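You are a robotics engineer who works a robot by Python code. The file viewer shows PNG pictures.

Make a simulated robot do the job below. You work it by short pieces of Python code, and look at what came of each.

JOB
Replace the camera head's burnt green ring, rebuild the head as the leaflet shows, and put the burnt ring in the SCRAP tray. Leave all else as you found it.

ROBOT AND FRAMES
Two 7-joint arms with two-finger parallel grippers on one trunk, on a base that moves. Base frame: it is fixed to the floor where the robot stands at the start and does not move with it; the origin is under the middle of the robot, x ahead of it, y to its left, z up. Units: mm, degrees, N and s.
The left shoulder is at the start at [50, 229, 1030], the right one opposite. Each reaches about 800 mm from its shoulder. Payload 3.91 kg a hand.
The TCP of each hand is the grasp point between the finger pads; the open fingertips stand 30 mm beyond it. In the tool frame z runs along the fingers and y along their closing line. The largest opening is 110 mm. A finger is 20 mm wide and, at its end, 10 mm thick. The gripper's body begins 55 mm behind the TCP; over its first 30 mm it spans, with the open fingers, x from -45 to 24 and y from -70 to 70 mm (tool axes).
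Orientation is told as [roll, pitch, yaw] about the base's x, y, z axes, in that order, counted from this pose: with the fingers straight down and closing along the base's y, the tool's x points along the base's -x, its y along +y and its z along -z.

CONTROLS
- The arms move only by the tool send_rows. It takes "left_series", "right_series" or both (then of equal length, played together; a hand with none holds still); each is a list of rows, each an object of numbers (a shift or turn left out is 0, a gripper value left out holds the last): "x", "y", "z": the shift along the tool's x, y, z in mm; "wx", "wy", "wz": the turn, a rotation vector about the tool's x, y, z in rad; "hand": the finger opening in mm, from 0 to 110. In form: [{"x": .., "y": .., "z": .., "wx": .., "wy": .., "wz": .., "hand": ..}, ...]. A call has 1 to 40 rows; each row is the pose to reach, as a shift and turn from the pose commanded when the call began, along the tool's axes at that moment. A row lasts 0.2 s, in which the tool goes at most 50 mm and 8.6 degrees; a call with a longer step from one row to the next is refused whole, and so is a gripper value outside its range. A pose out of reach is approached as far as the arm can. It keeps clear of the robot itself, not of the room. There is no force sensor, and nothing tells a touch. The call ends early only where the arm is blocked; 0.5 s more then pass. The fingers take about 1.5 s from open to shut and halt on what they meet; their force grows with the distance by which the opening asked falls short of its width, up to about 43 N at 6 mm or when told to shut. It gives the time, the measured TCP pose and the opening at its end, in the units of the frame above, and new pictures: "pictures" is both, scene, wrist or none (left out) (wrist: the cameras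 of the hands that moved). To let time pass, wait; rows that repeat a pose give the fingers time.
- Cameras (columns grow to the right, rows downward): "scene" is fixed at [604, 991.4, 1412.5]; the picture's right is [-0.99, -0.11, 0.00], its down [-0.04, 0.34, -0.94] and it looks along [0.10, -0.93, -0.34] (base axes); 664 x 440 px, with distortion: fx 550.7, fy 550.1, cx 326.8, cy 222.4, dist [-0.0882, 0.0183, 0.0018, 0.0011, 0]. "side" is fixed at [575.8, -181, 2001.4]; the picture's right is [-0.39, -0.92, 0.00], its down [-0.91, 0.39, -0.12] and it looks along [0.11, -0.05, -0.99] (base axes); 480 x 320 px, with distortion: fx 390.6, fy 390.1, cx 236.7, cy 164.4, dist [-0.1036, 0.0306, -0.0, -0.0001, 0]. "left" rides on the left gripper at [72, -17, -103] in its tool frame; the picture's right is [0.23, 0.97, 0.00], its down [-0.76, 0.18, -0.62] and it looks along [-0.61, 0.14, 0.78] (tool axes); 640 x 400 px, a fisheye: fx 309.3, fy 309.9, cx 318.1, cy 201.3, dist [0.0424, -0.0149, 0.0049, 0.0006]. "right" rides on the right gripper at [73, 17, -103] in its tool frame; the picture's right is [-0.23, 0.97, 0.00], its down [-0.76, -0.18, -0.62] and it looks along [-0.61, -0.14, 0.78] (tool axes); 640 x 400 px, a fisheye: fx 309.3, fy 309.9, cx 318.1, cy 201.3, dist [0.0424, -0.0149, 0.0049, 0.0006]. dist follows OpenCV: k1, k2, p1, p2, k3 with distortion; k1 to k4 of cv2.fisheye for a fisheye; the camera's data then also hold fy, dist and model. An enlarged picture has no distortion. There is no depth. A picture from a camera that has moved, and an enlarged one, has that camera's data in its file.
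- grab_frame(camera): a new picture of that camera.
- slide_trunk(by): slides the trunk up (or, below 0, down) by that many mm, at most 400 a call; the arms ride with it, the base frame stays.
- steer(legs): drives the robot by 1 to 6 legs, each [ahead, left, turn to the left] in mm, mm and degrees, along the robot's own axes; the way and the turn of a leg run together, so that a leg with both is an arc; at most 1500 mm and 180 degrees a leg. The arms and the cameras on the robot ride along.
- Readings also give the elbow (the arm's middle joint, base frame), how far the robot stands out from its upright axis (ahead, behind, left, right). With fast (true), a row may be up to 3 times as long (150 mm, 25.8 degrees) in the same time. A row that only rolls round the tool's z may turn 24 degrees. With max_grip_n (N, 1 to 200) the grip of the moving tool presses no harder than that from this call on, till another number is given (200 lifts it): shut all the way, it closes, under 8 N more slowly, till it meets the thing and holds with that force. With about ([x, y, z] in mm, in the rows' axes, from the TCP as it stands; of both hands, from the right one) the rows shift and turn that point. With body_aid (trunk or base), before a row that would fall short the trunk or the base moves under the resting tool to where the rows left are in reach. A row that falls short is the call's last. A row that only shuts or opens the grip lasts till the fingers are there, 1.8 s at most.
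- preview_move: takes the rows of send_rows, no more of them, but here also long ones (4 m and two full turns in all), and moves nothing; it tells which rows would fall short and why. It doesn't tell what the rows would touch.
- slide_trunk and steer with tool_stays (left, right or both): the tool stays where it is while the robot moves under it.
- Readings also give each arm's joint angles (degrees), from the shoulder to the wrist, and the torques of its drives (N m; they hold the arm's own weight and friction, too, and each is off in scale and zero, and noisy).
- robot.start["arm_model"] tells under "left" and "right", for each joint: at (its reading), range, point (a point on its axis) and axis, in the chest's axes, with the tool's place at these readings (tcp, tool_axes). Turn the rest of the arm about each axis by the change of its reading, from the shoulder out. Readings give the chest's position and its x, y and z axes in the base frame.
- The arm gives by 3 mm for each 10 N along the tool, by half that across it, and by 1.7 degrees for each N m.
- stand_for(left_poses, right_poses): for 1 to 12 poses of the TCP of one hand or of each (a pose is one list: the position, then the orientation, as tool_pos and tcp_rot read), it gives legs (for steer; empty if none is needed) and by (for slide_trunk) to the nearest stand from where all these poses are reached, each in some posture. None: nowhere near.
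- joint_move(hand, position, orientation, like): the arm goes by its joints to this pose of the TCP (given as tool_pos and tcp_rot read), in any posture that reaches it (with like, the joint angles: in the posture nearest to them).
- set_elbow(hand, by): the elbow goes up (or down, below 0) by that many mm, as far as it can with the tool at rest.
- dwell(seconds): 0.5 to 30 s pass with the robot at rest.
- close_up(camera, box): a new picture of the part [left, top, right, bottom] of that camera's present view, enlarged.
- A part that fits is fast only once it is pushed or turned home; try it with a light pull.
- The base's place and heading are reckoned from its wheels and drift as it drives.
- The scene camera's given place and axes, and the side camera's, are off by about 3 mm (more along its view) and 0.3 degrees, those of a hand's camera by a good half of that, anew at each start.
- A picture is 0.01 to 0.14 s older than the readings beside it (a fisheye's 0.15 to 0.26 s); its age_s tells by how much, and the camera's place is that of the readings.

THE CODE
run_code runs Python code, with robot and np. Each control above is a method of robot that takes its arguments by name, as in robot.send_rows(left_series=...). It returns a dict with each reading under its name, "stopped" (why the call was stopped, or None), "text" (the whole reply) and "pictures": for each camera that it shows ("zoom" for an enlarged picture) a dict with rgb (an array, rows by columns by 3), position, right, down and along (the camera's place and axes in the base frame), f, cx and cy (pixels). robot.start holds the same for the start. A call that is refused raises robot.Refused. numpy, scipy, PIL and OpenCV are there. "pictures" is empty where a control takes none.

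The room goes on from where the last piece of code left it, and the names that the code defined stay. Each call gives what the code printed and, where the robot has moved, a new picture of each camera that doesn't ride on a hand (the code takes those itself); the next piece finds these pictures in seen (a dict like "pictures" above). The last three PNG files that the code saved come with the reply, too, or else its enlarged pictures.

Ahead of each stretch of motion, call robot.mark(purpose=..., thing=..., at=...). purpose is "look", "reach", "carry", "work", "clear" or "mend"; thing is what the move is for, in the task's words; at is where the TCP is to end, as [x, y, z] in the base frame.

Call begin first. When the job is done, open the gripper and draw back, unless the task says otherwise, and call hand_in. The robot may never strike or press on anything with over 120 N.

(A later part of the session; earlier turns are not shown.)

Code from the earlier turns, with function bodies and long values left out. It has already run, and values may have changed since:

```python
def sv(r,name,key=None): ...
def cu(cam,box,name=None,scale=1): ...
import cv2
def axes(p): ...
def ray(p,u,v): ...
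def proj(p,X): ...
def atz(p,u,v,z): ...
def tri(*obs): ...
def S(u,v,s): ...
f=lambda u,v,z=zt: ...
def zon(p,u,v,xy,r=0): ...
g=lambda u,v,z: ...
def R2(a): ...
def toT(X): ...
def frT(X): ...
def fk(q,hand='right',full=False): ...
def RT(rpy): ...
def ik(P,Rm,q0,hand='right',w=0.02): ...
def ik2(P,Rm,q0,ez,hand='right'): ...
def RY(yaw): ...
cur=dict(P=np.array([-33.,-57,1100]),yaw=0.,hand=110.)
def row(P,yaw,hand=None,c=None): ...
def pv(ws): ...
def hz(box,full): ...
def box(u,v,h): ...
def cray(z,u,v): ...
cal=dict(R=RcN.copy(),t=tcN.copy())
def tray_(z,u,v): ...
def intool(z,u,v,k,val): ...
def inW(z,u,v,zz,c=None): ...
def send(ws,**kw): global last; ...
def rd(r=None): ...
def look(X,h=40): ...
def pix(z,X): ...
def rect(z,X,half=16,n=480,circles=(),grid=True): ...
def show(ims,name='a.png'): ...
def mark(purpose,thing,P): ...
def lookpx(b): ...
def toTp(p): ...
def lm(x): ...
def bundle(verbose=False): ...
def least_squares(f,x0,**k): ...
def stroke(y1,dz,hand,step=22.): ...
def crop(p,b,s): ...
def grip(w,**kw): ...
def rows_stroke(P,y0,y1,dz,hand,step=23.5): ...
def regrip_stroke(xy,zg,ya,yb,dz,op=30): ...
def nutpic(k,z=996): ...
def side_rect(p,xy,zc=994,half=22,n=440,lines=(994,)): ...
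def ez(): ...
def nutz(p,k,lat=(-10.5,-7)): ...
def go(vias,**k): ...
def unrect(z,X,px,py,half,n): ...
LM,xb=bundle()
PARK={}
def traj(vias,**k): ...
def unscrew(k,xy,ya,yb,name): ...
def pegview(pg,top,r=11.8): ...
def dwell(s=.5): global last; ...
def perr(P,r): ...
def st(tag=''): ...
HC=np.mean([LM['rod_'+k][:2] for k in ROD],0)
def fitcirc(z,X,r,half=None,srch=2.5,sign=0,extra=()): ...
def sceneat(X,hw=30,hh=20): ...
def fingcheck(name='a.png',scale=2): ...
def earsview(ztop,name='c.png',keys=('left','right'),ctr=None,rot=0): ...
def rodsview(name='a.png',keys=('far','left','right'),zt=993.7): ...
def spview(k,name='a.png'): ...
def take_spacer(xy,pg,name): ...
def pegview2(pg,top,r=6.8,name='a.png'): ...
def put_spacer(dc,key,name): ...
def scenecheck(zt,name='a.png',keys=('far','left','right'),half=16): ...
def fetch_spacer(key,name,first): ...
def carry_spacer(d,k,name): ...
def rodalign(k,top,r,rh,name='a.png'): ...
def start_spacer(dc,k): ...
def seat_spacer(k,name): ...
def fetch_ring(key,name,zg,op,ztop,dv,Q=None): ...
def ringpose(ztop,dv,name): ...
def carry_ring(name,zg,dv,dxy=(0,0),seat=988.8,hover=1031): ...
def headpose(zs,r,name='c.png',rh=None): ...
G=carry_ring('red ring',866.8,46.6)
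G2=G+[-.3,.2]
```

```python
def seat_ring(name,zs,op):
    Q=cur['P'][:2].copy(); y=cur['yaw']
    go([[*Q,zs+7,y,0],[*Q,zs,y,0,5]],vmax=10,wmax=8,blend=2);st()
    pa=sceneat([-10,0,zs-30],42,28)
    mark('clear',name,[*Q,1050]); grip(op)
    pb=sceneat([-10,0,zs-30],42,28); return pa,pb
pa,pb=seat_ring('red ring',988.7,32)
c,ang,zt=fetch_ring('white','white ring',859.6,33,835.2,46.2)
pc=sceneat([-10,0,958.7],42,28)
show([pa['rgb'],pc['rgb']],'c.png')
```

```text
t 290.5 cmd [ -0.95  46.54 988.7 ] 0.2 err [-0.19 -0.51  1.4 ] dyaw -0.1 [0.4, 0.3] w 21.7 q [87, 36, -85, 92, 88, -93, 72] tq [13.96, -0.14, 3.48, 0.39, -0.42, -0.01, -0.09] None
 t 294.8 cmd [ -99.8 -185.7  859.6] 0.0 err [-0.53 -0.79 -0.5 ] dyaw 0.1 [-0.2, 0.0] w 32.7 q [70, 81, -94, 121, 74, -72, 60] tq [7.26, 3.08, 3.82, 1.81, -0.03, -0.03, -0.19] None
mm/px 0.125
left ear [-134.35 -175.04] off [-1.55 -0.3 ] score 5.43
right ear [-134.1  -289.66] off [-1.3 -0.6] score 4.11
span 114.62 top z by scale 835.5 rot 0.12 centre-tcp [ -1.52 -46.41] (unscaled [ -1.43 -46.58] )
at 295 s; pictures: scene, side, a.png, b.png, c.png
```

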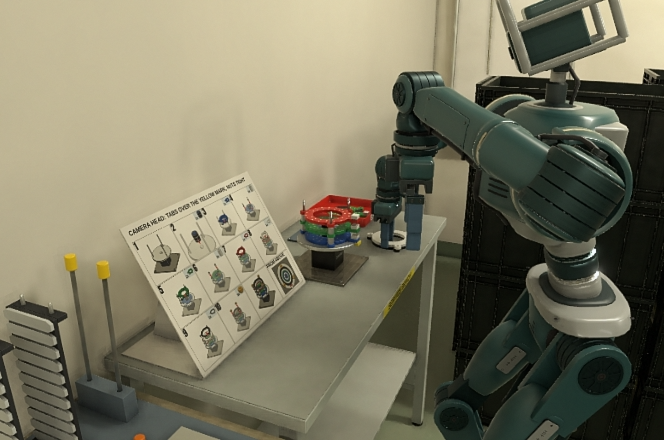

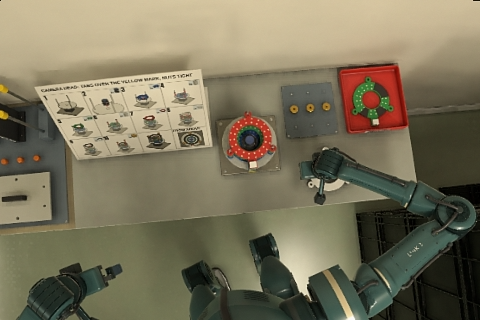

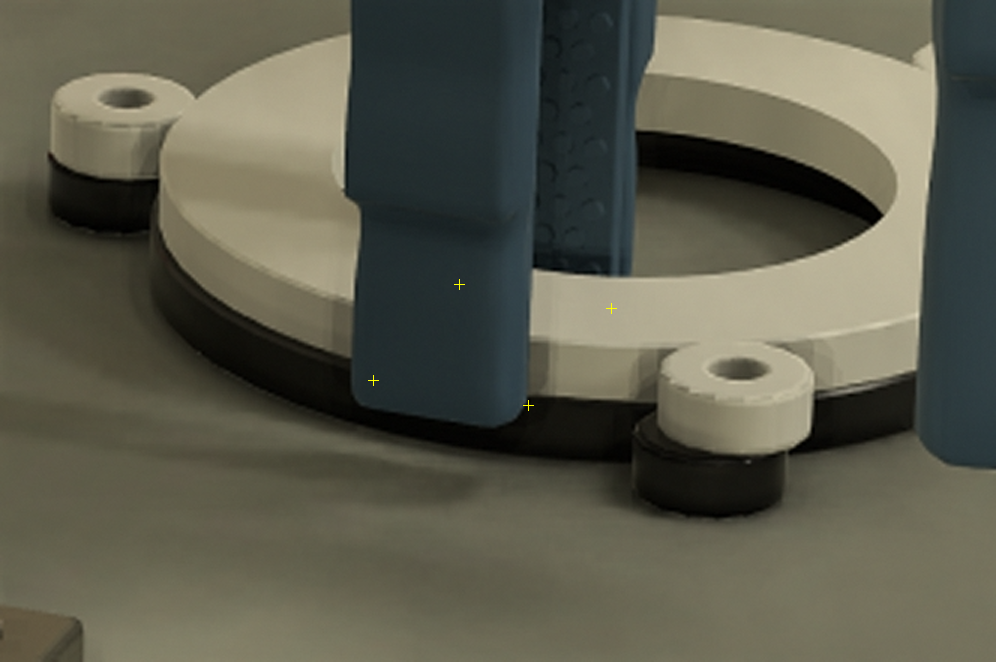

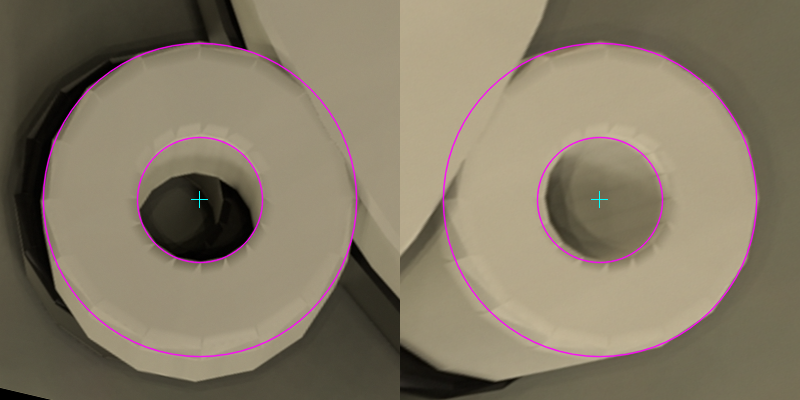

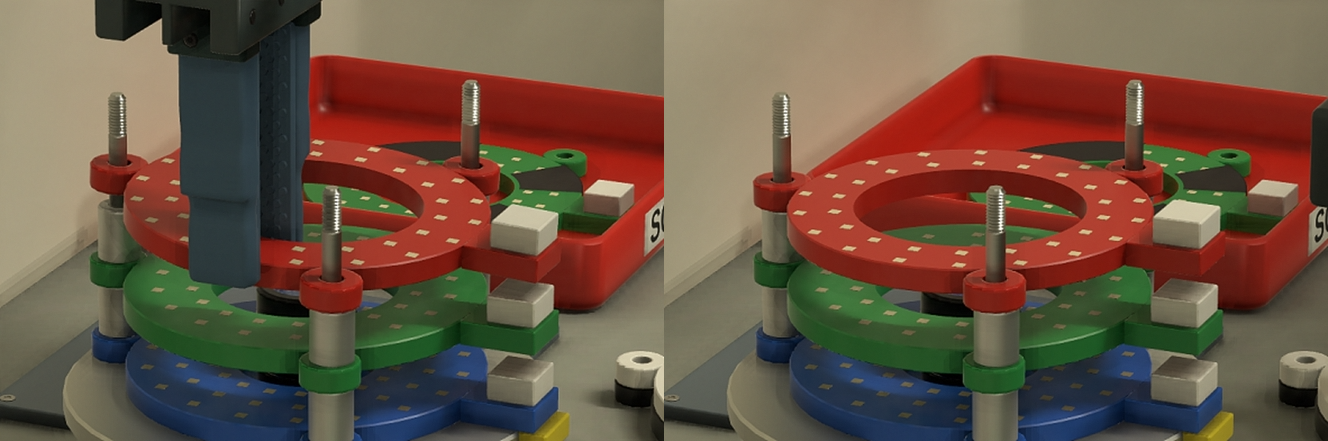

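```python
scenecheck(960,'c.png')
G=carry_ring('white ring',859.6,46.3,dxy=(-1.2,0),seat=996.8)
c,ang,zt=ringpose(1031-24.2,46.3,'b.png')
X=np.r_[LM['rod_left'][:2],964.4]; z=look(X,30); cl,s=fitcirc(z,X,9.4,srch=2.5); print('left ear of red',cl[:2],s)
scenecheck(1000)
```

```text
t 295.5 cmd [-101.  -185.7  859.6] 0.0 err [-0.55  0.08 -0.3 ] dyaw 0.2 [-0.2, 0.0] w 22.2 q [70, 81, -94, 121, 74, -72, 60] tq [7.18, 3.55, 3.78, 1.56, -0.08, -0.08, -0.12] None
 t 299.6 cmd [  -0.65   46.04 1031.  ] 0.0 err [-0.2   0.08 -1.1 ] dyaw 0.2 [-0.2, 0.0] w 22.2 q [92, 36, -84, 91, 92, -97, 73] tq [15.94, -0.61, 4.56, 0.35, -0.14, 0.0, -0.13] None
left ear [-35.05  56.2 ] off [-1.4 -0.7] score 6.30
right ear [-32.8  -58.17] off [ 0.85 -0.75] score 4.52
span 114.39 top z by scale 1006.9 rot 1.13 centre-tcp [ -0.3  -46.34] (unscaled [ -0.28 -46.38] )
left ear of red [-33.63  56.66] 1.7933857493869465
at 300 s; pictures: scene, side, c.png, b.png, a.png
```

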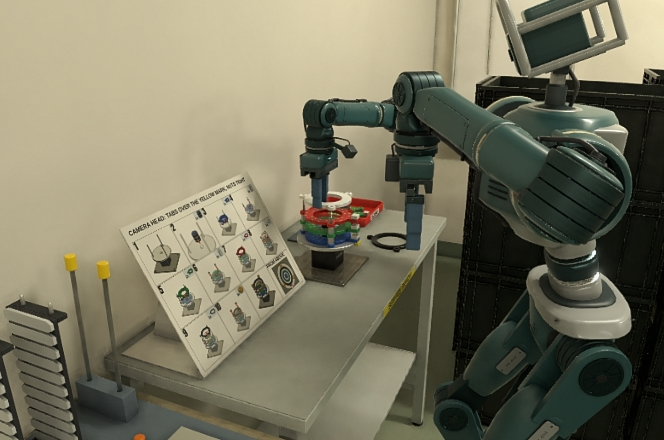

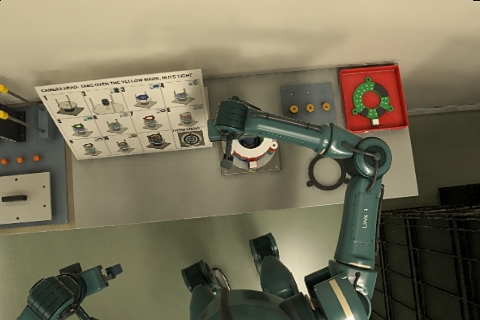

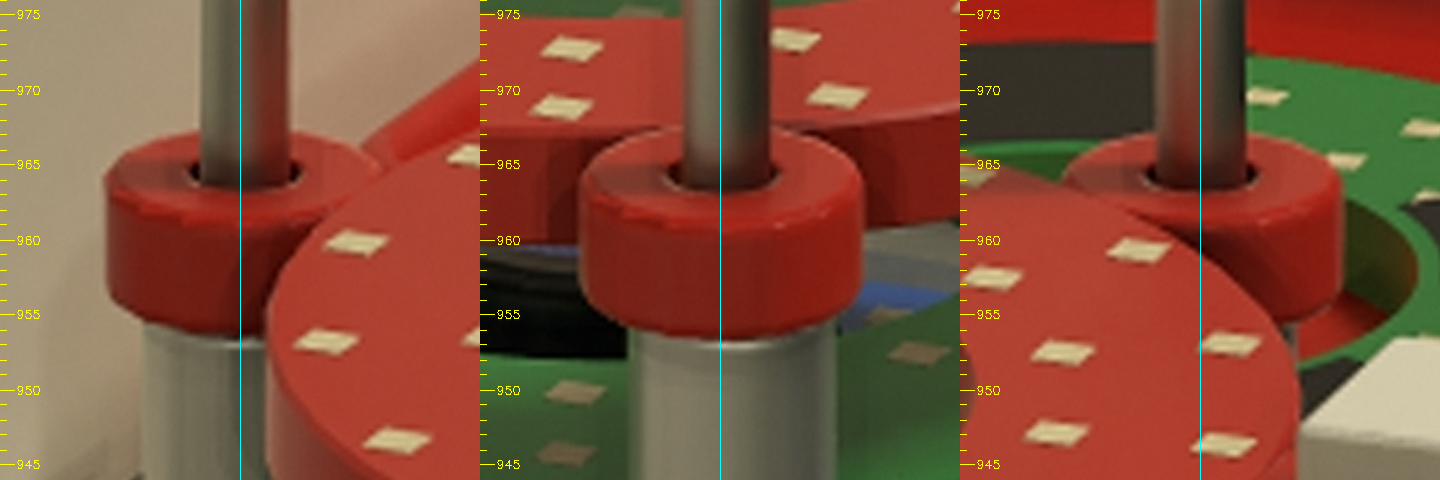

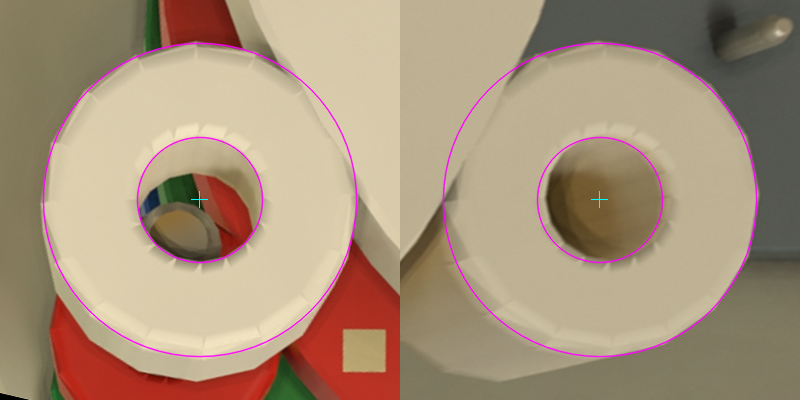

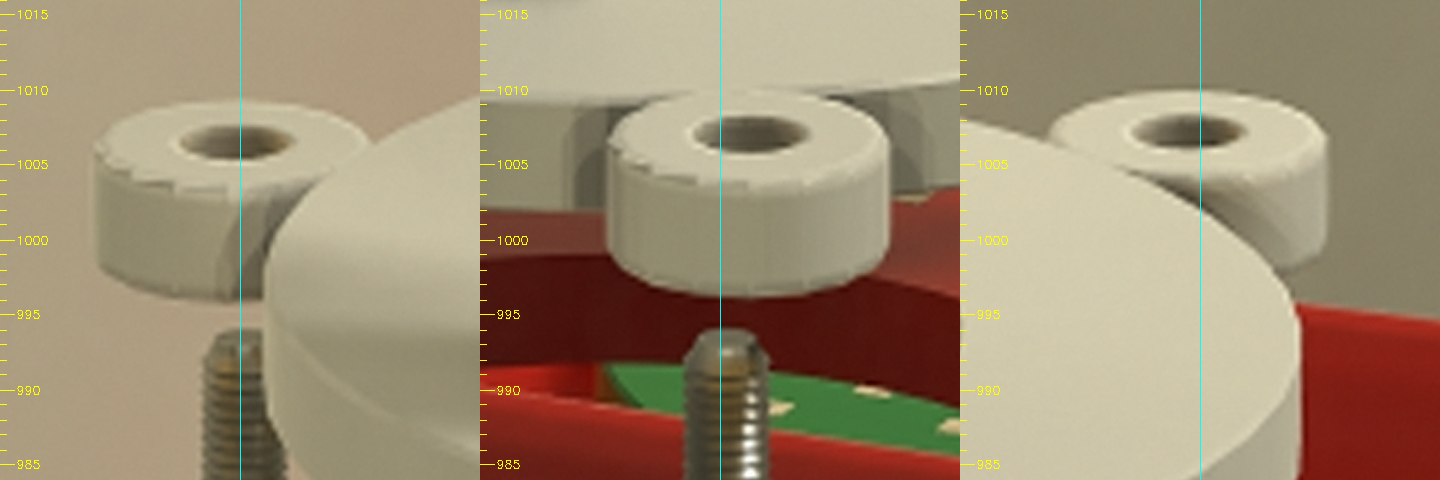

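```python
G2=np.array([.45,46.05])
go([[*G2,1029,-1.2,0],[*G2,1015,-1.2,0]],vmax=4,wmax=8,blend=.5);st()
scenecheck(990)
```

```text
t 301.2 cmd [   0.45   46.05 1015.  ] -1.2 err [-0.18 -0.82 -0.8 ] dyaw 0.2 [-0.1, 0.0] w 22.2 q [90, 36, -84, 92, 90, -96, 74] tq [15.55, 0.08, 4.64, 0.31, -0.11, 0.02, -0.18] None
at 301 s; pictures: scene, side, a.png
```

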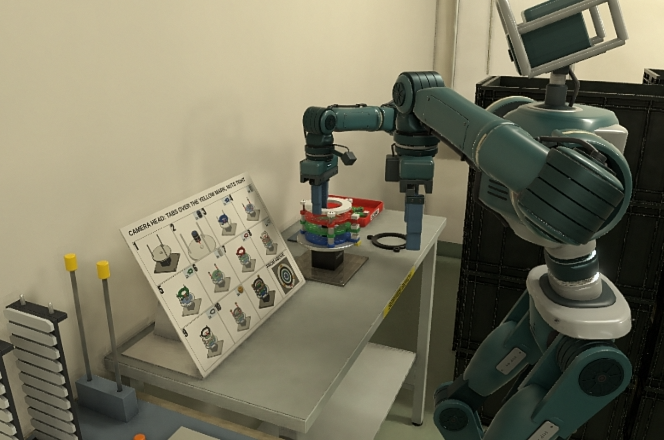

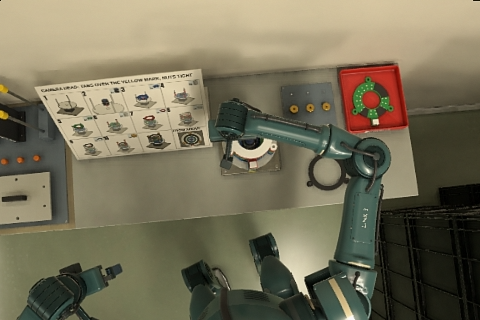

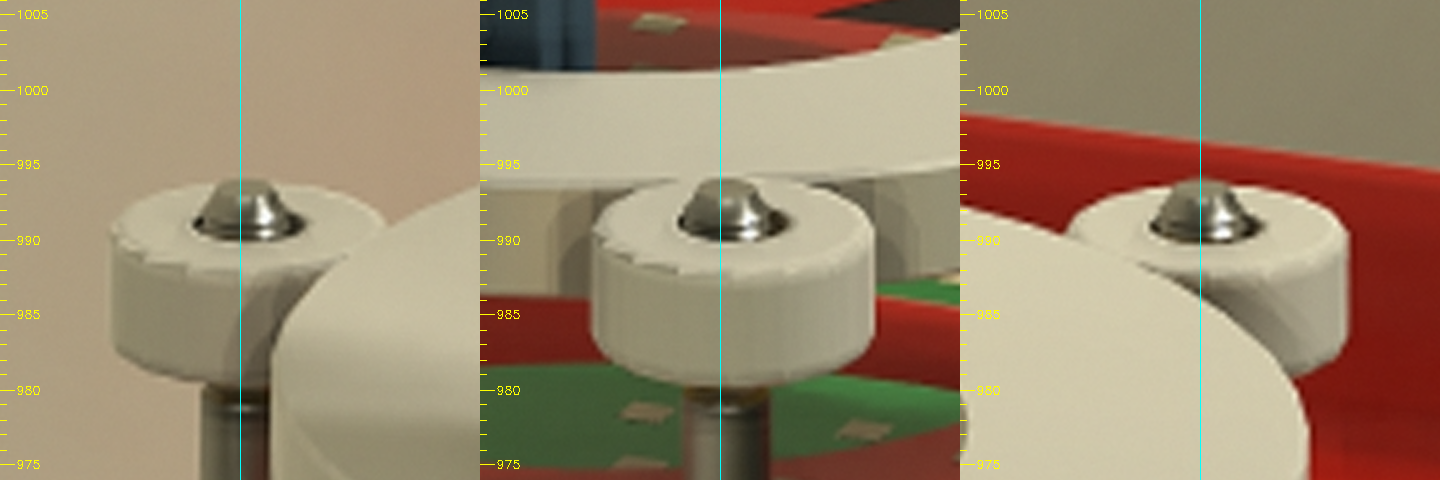

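```python
def seat_ring(name,zs,op,dxy=(0,0)):
    Q=cur['P'][:2]+dxy; y=cur['yaw']
    go([[*Q,zs+7,y,0],[*Q,zs,y,0,5]],vmax=8,wmax=8,blend=2);st()
    pa=sceneat([-10,0,zs-30],42,28)
    mark('clear',name,[*Q,1050]); grip(op)
    return pa
pa=seat_ring('white ring',996.5,32,(.35,.1))
c,ang,zt=fetch_ring('black','black ring',851.8,26,827.4,50,Q=np.array([-100.6,-181.8]))
pc=sceneat([-10,0,966.5],42,28)
show([pa['rgb'],pc['rgb']],'c.png')
```

```text
t 302.6 cmd [  0.8   46.15 996.5 ] -1.2 err [-1.96 -1.05  0.3 ] dyaw 0.2 [-0.1, 0.0] w 22.2 q [88, 36, -85, 92, 89, -94, 74] tq [15.85, -0.13, 4.54, 0.66, -0.11, -0.05, -0.16] None
 t 306.8 cmd [-100.6 -181.8  851.8] 0.0 err [-0.4  -1.65  0.4 ] dyaw -0.1 [0.2, 0.0] w 26.4 q [68, 80, -93, 121, 73, -70, 61] tq [6.56, 3.39, 3.7, 1.6, -0.13, 0.06, -0.16] None
mm/px 0.124
left ear [-131.1  -173.09] off [2.5  1.55] score 4.76
right ear [-133.3  -287.31] off [0.3  1.65] score 3.64
span 114.24 top z by scale 827.3 rot -1.10 centre-tcp [  1.42 -49.08] (unscaled [  1.39 -49.04] )
at 307 s; pictures: scene, side, a.png, b.png, c.png
```

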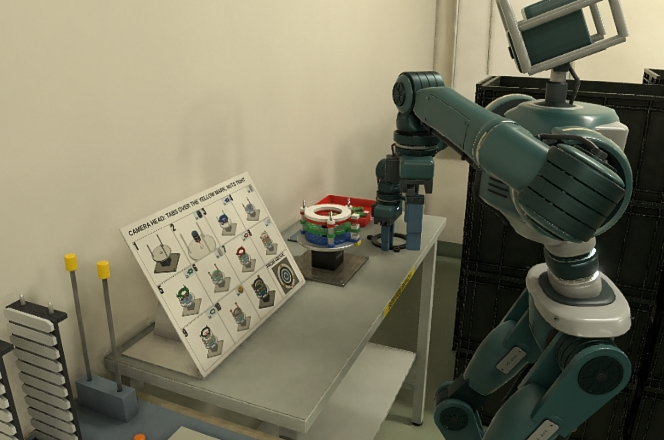

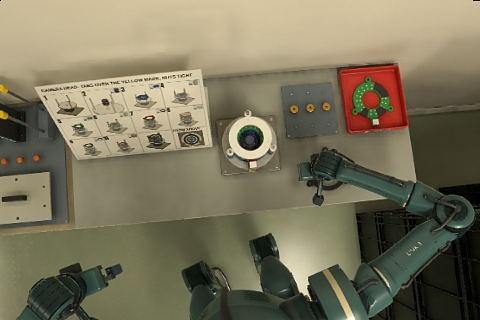

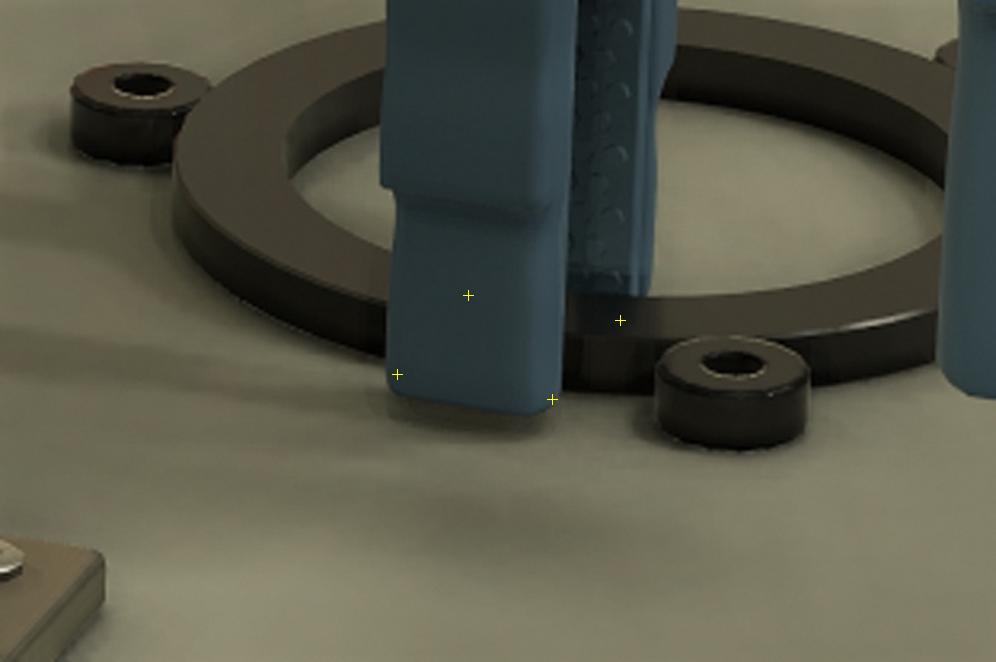

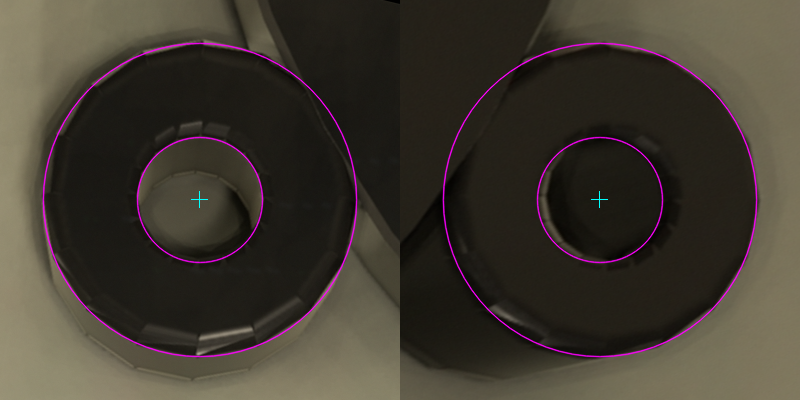

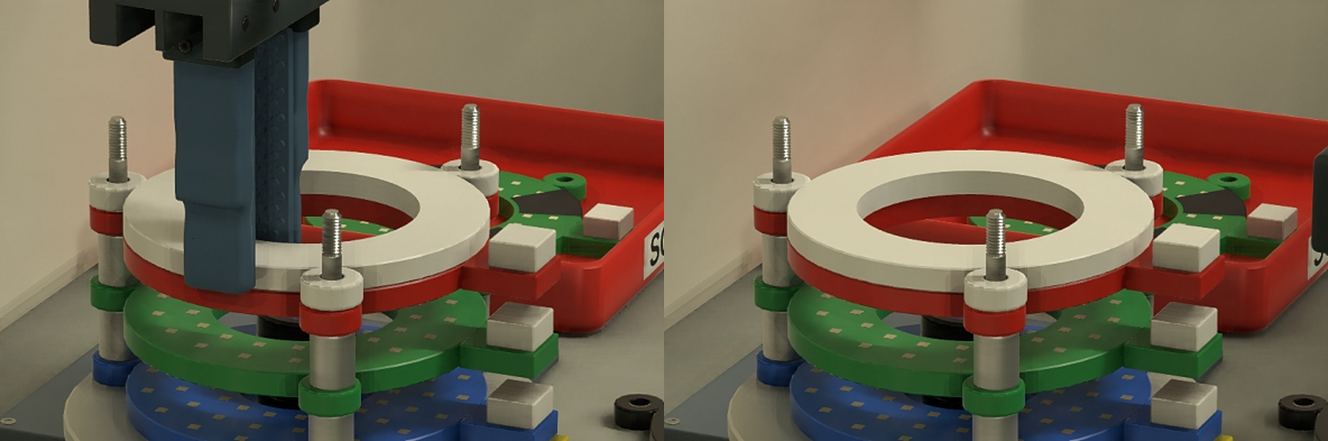

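```python
G=carry_ring('black ring',851.6,50.0,dxy=(1.3,.9),seat=1004.8)
c,ang,zt=ringpose(1031-24.3,50.0,'b.png')
X=np.r_[LM['rod_left'][:2],972.4]; z=look(X,30); cl,s=fitcirc(z,X,9.4,srch=2.5); print('left ear of white',cl[:2],s)
scenecheck(1000)
```

```text
t 307.5 cmd [ -99.3 -180.9  851.6] 0.0 err [-1.07 -0.87  0.1 ] dyaw -0.1 [0.3, 0.0] w 14.2 q [68, 80, -93, 120, 73, -70, 61] tq [7.72, 3.25, 4.23, 1.42, -0.09, -0.08, -0.16] None
 t 311.6 cmd [  -0.65   49.74 1031.  ] 0.0 err [ 0.01 -0.71 -0.4 ] dyaw -0.1 [0.3, 0.0] w 14.1 q [91, 36, -83, 91, 91, -98, 73] tq [16.41, 0.65, 4.96, 0.34, -0.05, -0.02, -0.18] None
left ear [-31.7  58.1] off [1.95 1.2 ] score 6.30
right ear [-36.15 -56.42] off [-2.5  1. ] score 1.71
span 114.61 top z by scale 1007.0 rot -2.23 centre-tcp [ -0.39 -50.02] (unscaled [ -0.3  -50.18] )
left ear of white [-34.48  56.66] 2.071461346886709
at 312 s; pictures: scene, side, b.png, a.png
```

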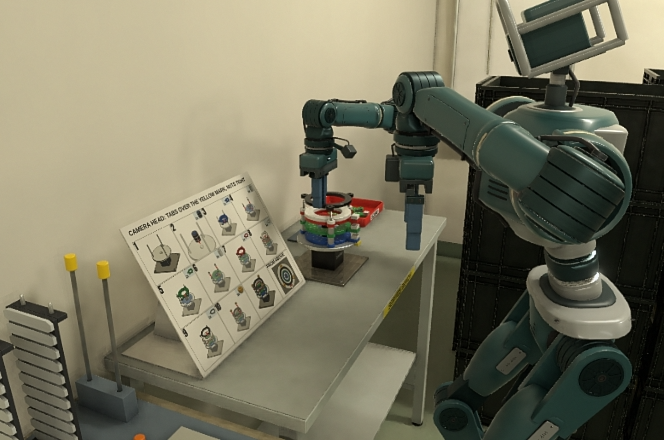

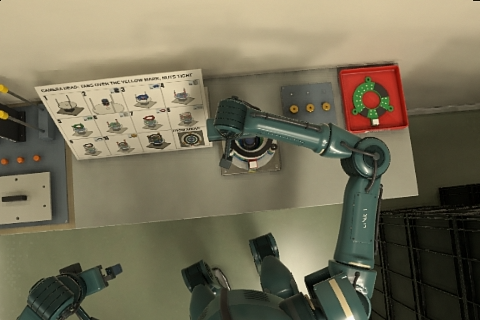

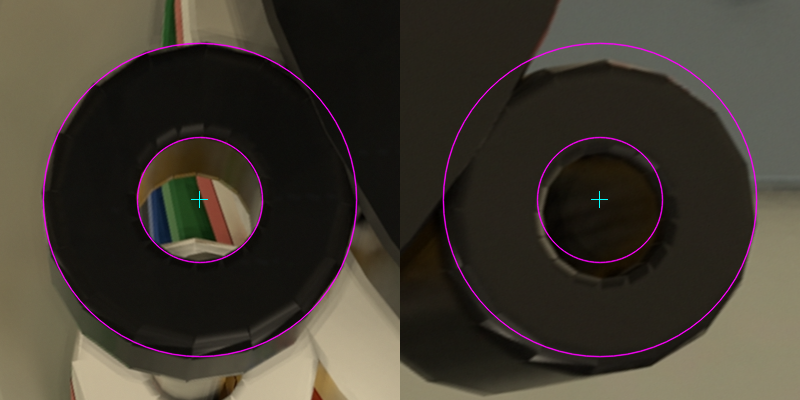

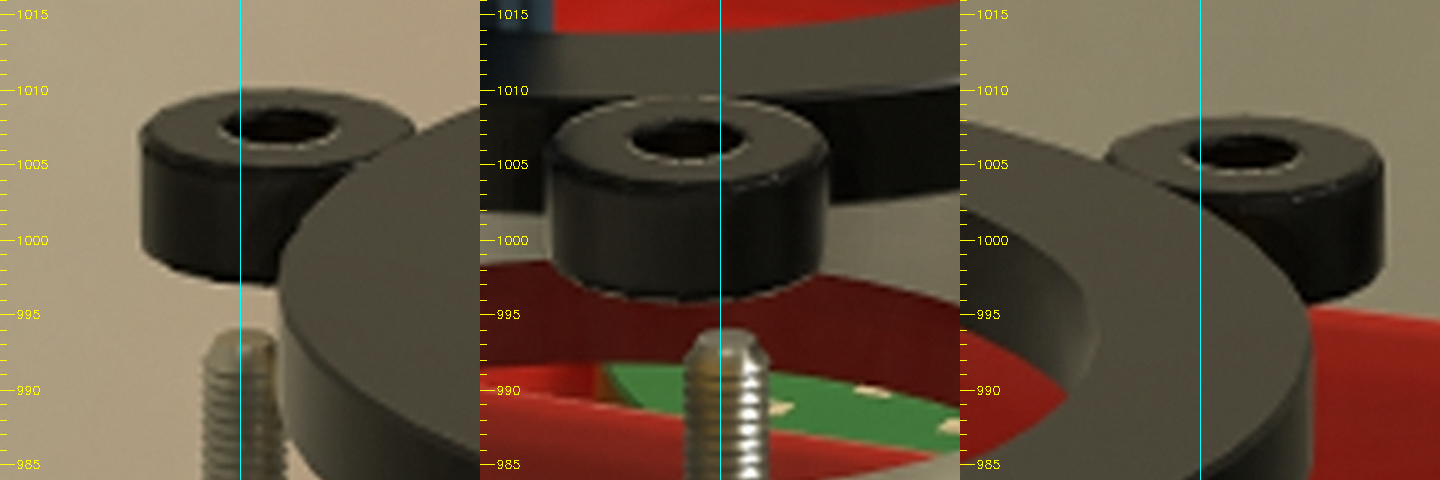

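```python
G2=np.array([-2.35,50.1])
go([[*G2,1028.5,2.85,0]],vmax=5,wmax=1.2);st()
scenecheck(1000)
```

```text
t 312.5 cmd [  -2.35   50.1  1028.5 ] 2.9 err [-0.11 -1.65  0.5 ] dyaw -0.5 [0.2, 0.1] w 14.1 q [91, 36, -83, 92, 91, -98, 71] tq [15.9, 0.34, 4.78, 0.55, -0.14, 0.02, -0.15] None
at 313 s; pictures: scene, side, a.png
```

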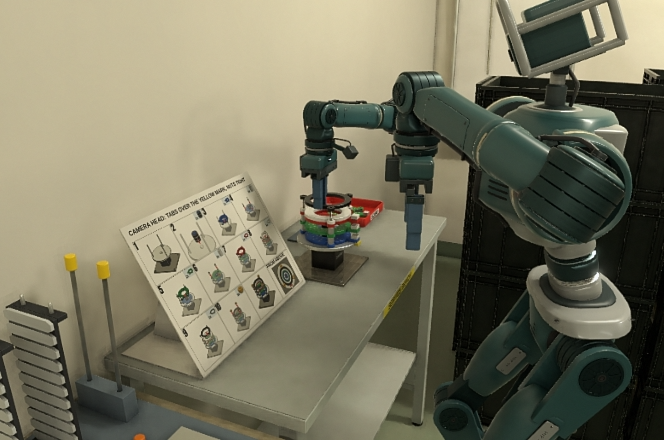

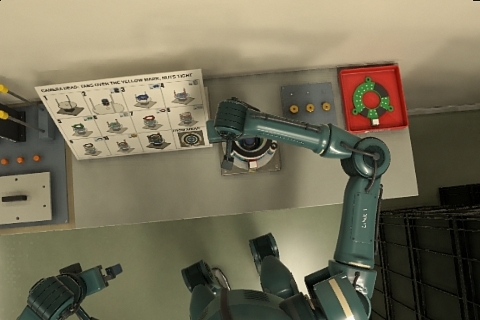

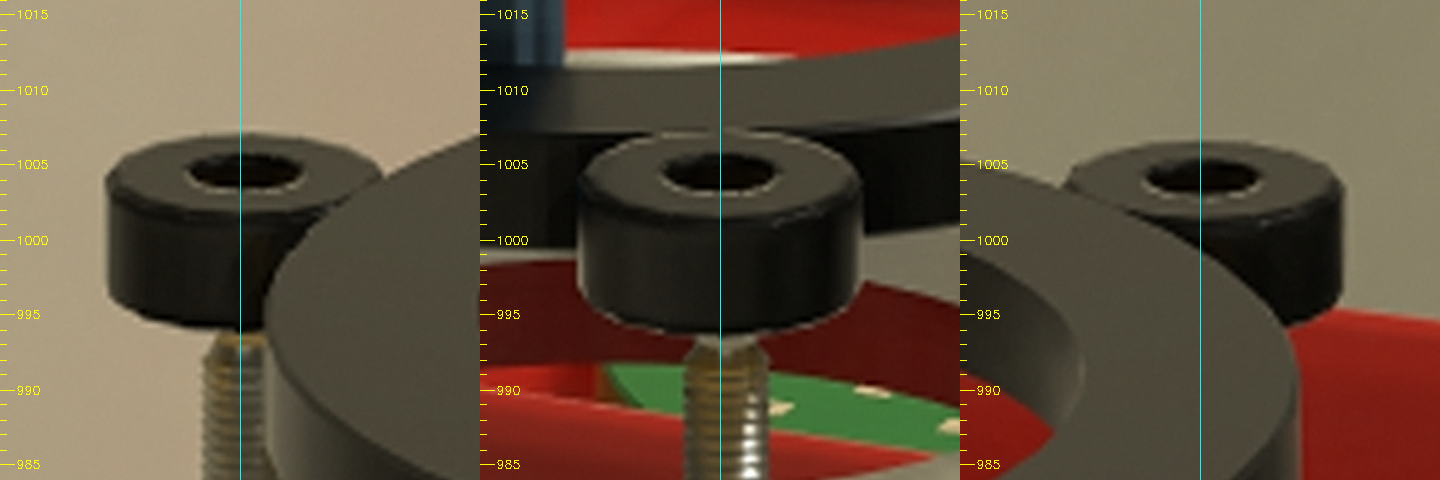

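```python
G2=np.array([-2.6,50.2])
go([[*G2,1026,3.15,0,4],[*G2,1020,3.15,0,4],[*G2,1004.6,3.15,0,6]],vmax=6,wmax=8,blend=.5);st()
scenecheck(980)
```

```text
t 313.9 cmd [  -2.6   50.2 1004.6] 3.1 err [-0.81 -1.73  6.  ] dyaw -0.1 [0.3, 0.0] w 14.2 q [89, 36, -84, 92, 90, -95, 70] tq [10.02, -1.78, 2.12, 1.01, 0.15, 0.26, -0.07] None
at 314 s; pictures: scene, side, a.png
```

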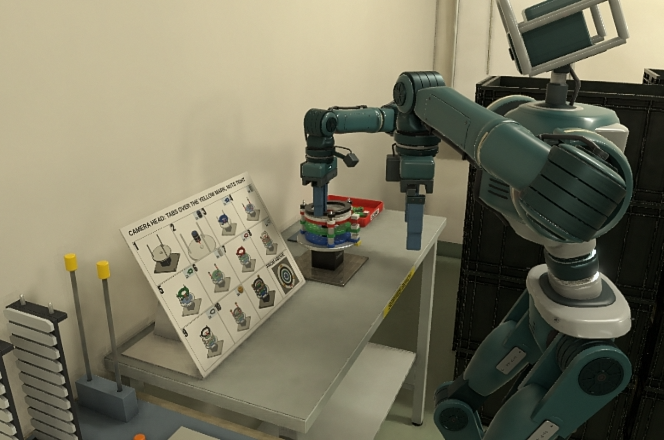

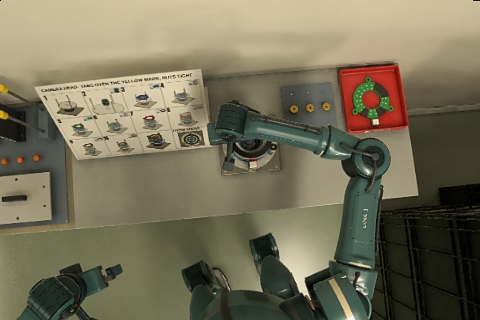

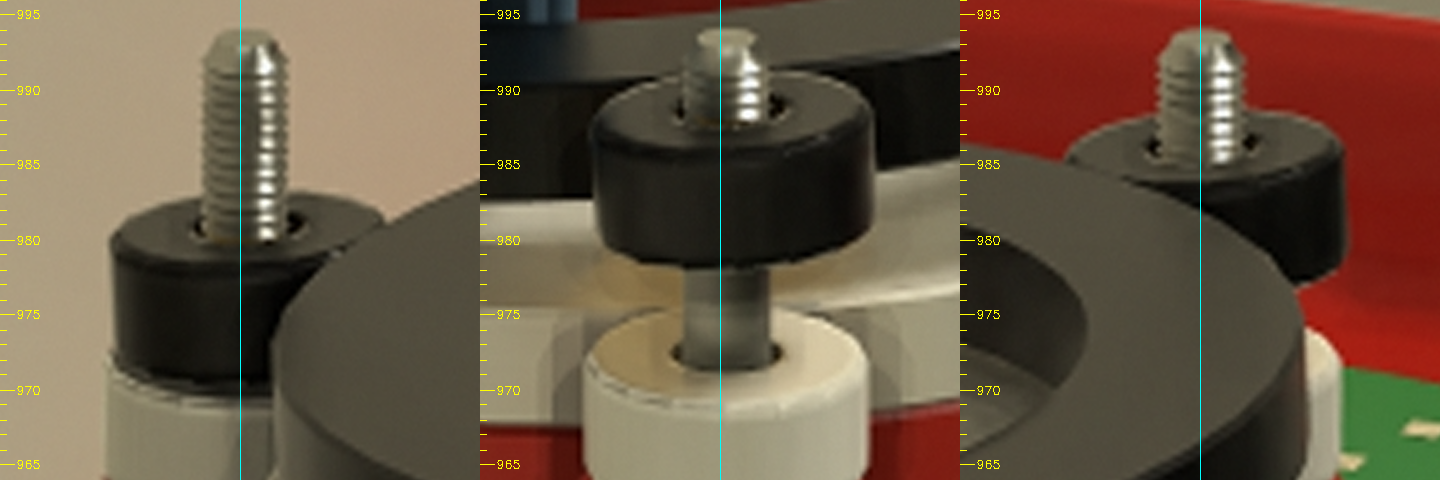

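```python
z=look([-33.7,57,985],30); z['pose']['P']=z['pose']['P']+[0,0,6]
c,s=fitcirc(z,[-33.7,57,988.7],3.75,extra=(9.4,),srch=3); t_,s2=max((fitcirc(z,[-33.7,57,993.5],1.95,sign=sg,srch=3) for sg in (1,-1)),key=lambda t:t[1]); print('left ear',c,'tip',t_)
z2_=look([-33.7,-57,985],30); z2_['pose']['P']=z2_['pose']['P']+[0,0,6]
c2,s=fitcirc(z2_,[-33.7,-57,986.5],3.75,extra=(9.4,),srch=3); t2,s2=max((fitcirc(z2_,[-33.7,-57,993.5],1.95,sign=sg,srch=3) for sg in (1,-1)),key=lambda t:t[1]); print('right ear',c2,'tip',t2)
show([z['rgb'],rect(z,c,half=12,n=480,circles=(3.75,9.4)),rect(z2_,c2,half=12,n=480,circles=(3.75,9.4))],'a.png')
p=sceneat([-10,0,975],42,28); show([cv2.resize(p['rgb'],None,fx=1.8,fy=1.8,interpolation=cv2.INTER_CUBIC)],'b.png')
```

```text
left ear [-33.75  56.95 988.7 ] tip [-35.65  58.9  993.5 ]
right ear [-33.3 -57.6 986.5] tip [-33.15 -57.85 993.5 ]
at 314 s; pictures: a.png, b.png
```

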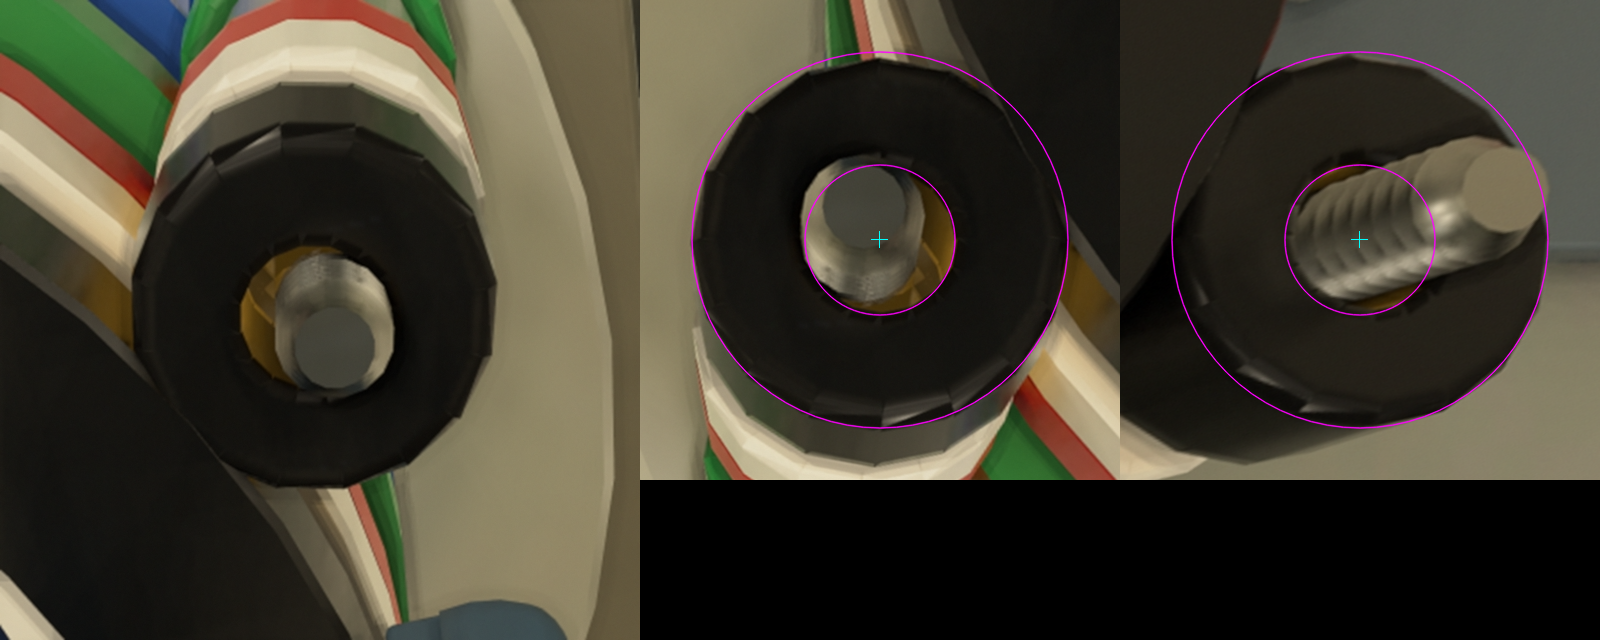

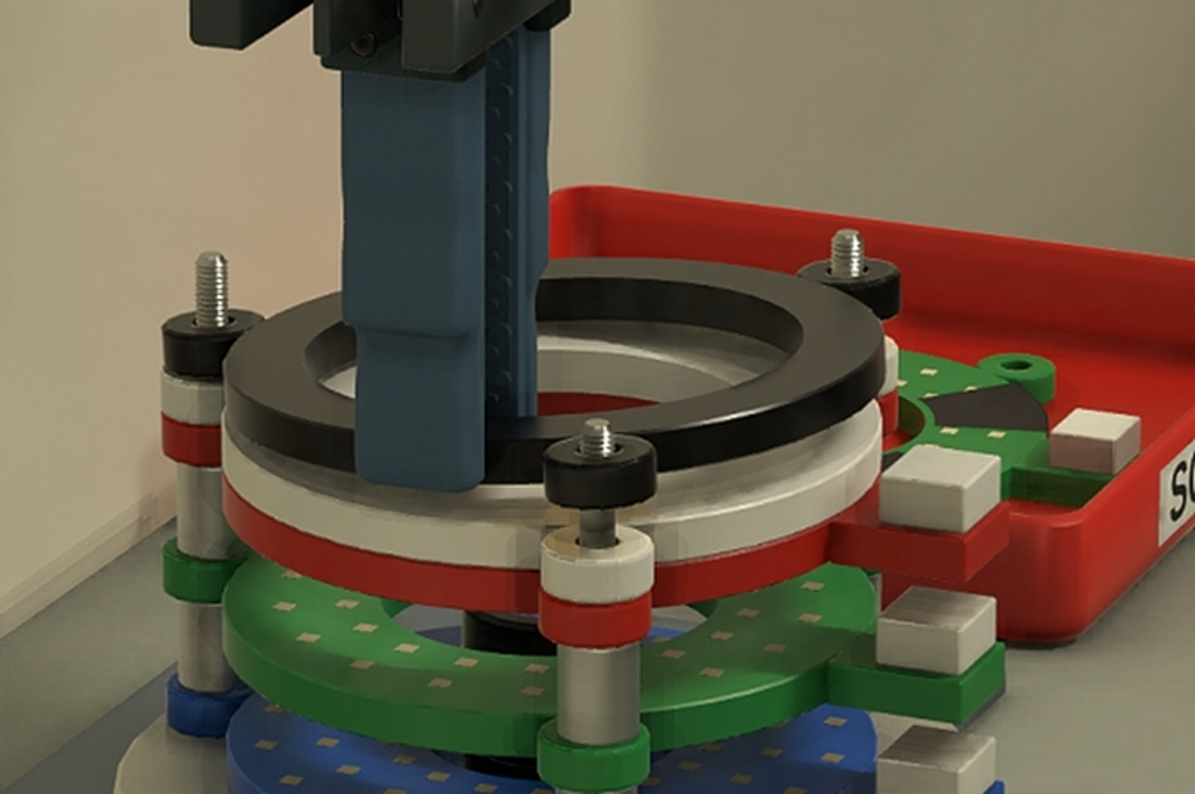

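```python
G3=G2+[.3,1.4]
mark('mend','black ring',[*G3,1005])
go([[*(G2+[.1,.5]),1013,3.15,0],[*G3,1013,3.15,0],[*G3,1005.2,3.15,0]],vmax=3.5,wmax=8,blend=.4);st()
scenecheck(980)
```

```text
t 315.2 cmd [  -2.3   51.6 1005.2] 3.1 err [-1.29 -0.57  2.8 ] dyaw -0.1 [-0.2, -0.5] w 14.1 q [89, 36, -84, 92, 89, -95, 71] tq [14.17, 0.12, 4.32, 0.85, 0.01, 0.22, -0.2] None
at 315 s; pictures: scene, side, a.png
```

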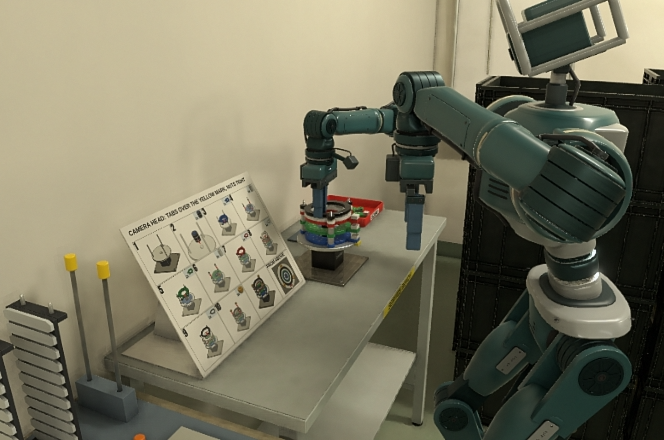

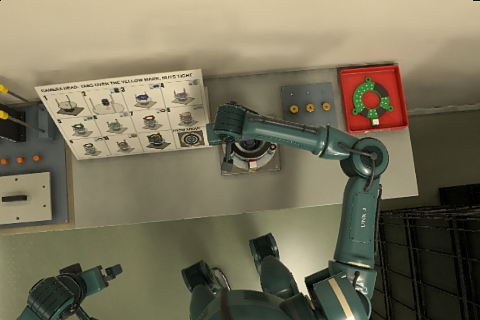

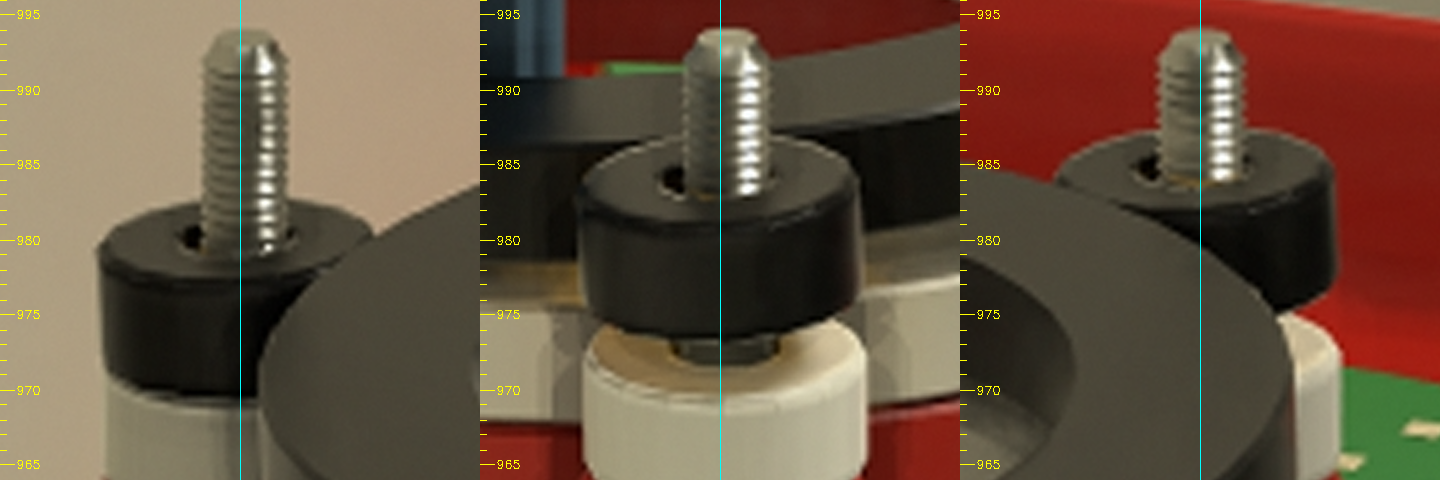

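```python
mark('clear','black ring',[*G3,1050]); grip(25); st()
scenecheck(980)
```

```text
t 315.9 cmd [  -2.3   51.6 1005.2] 3.1 err [-1.02 -1.42 -0.7 ] dyaw -0.2 [0.1, 0.2] w 25.1 q [89, 36, -84, 92, 89, -95, 70] tq [15.79, 0.9, 4.83, 0.49, 0.04, -0.01, -0.17] None
at 316 s; pictures: scene, side, a.png
```

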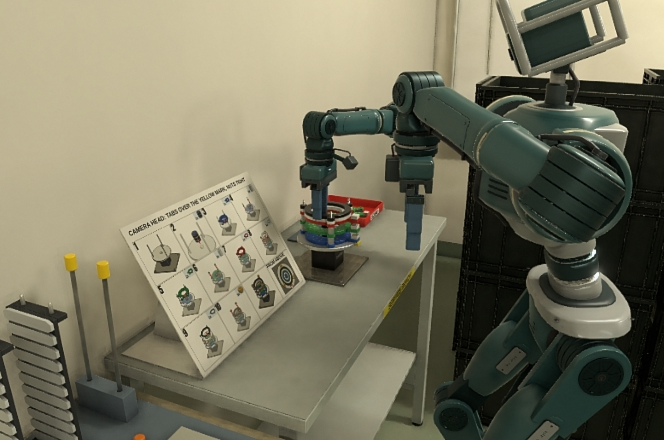

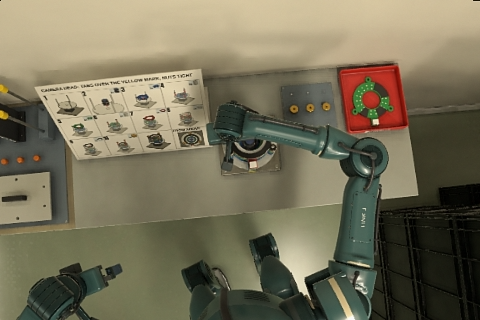

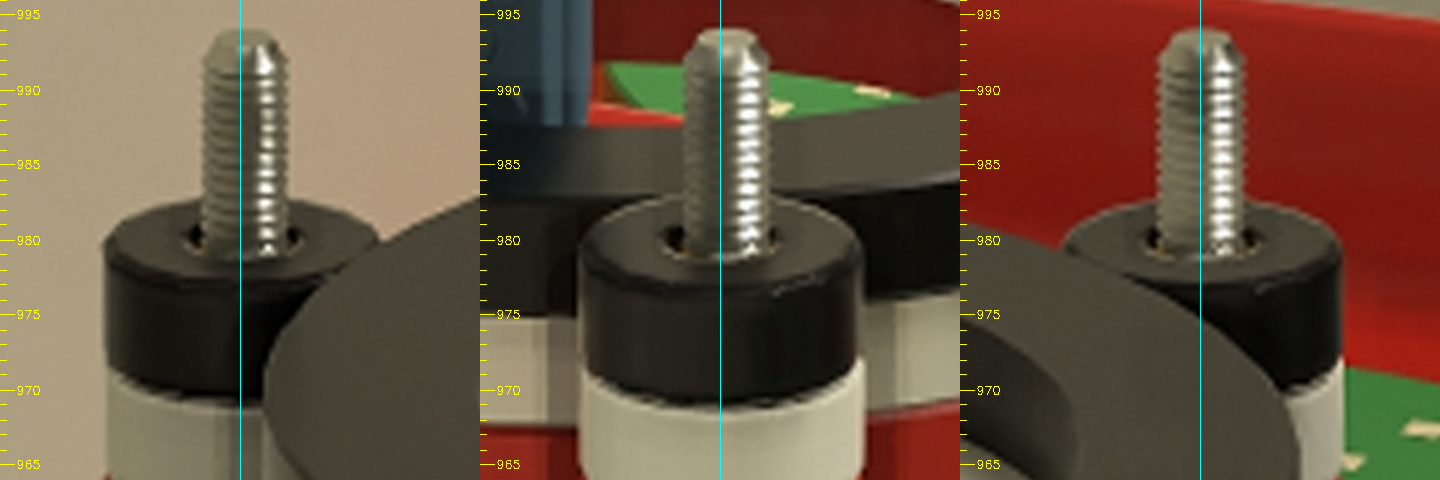

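```python
def fetch_nut(key,name,Q):
    mark('reach',name,[*Q,860])
    a=cur['P'][:2].copy(); y0=cur['yaw']; m=Q+(a-Q)/np.linalg.norm(a-Q)*10
    go([[*a,1050,y0+np.sign(90-y0)*6,cur['hand'],30],[*m,1040,90+(y0-90)*.2,32],[*Q,950,90,32],[*Q,878,90,32],[*Q,860.0,90,32,12]],wmax=8.3,blend=18);st()
    z=look([*Q,838],50); c2,s2=fitcirc(z,[*Q,839.6],3.3,srch=3); print('nut-tcp',(c2-cur['P'])[:2],s2)
    show([z['rgb'],rect(z,c2,half=14,n=560,circles=(3.3,11.8))],'a.png'); return (c2-cur['P'])[:2]
d=fetch_nut('nut_far','far nut',np.array([100.4,-149.5]))
p=sceneat([-10,0,960],42,28); show([cv2.resize(p['rgb'],None,fx=1.6,fy=1.6,interpolation=cv2.INTER_CUBIC)],'b.png')
```

```text
t 319.8 cmd [ 100.4 -149.5  860. ] 90.0 err [-0.11  0.31  0.3 ] dyaw 0.1 [0.0, -0.4] w 32.0 q [73, 51, -86, 70, 83, -78, -54] tq [14.57, 2.71, 4.39, 1.22, -0.06, 0.06, -0.11] None
nut-tcp [ 0.3  -0.75] 2.39876615160612
at 320 s; pictures: scene, side, a.png, b.png
```

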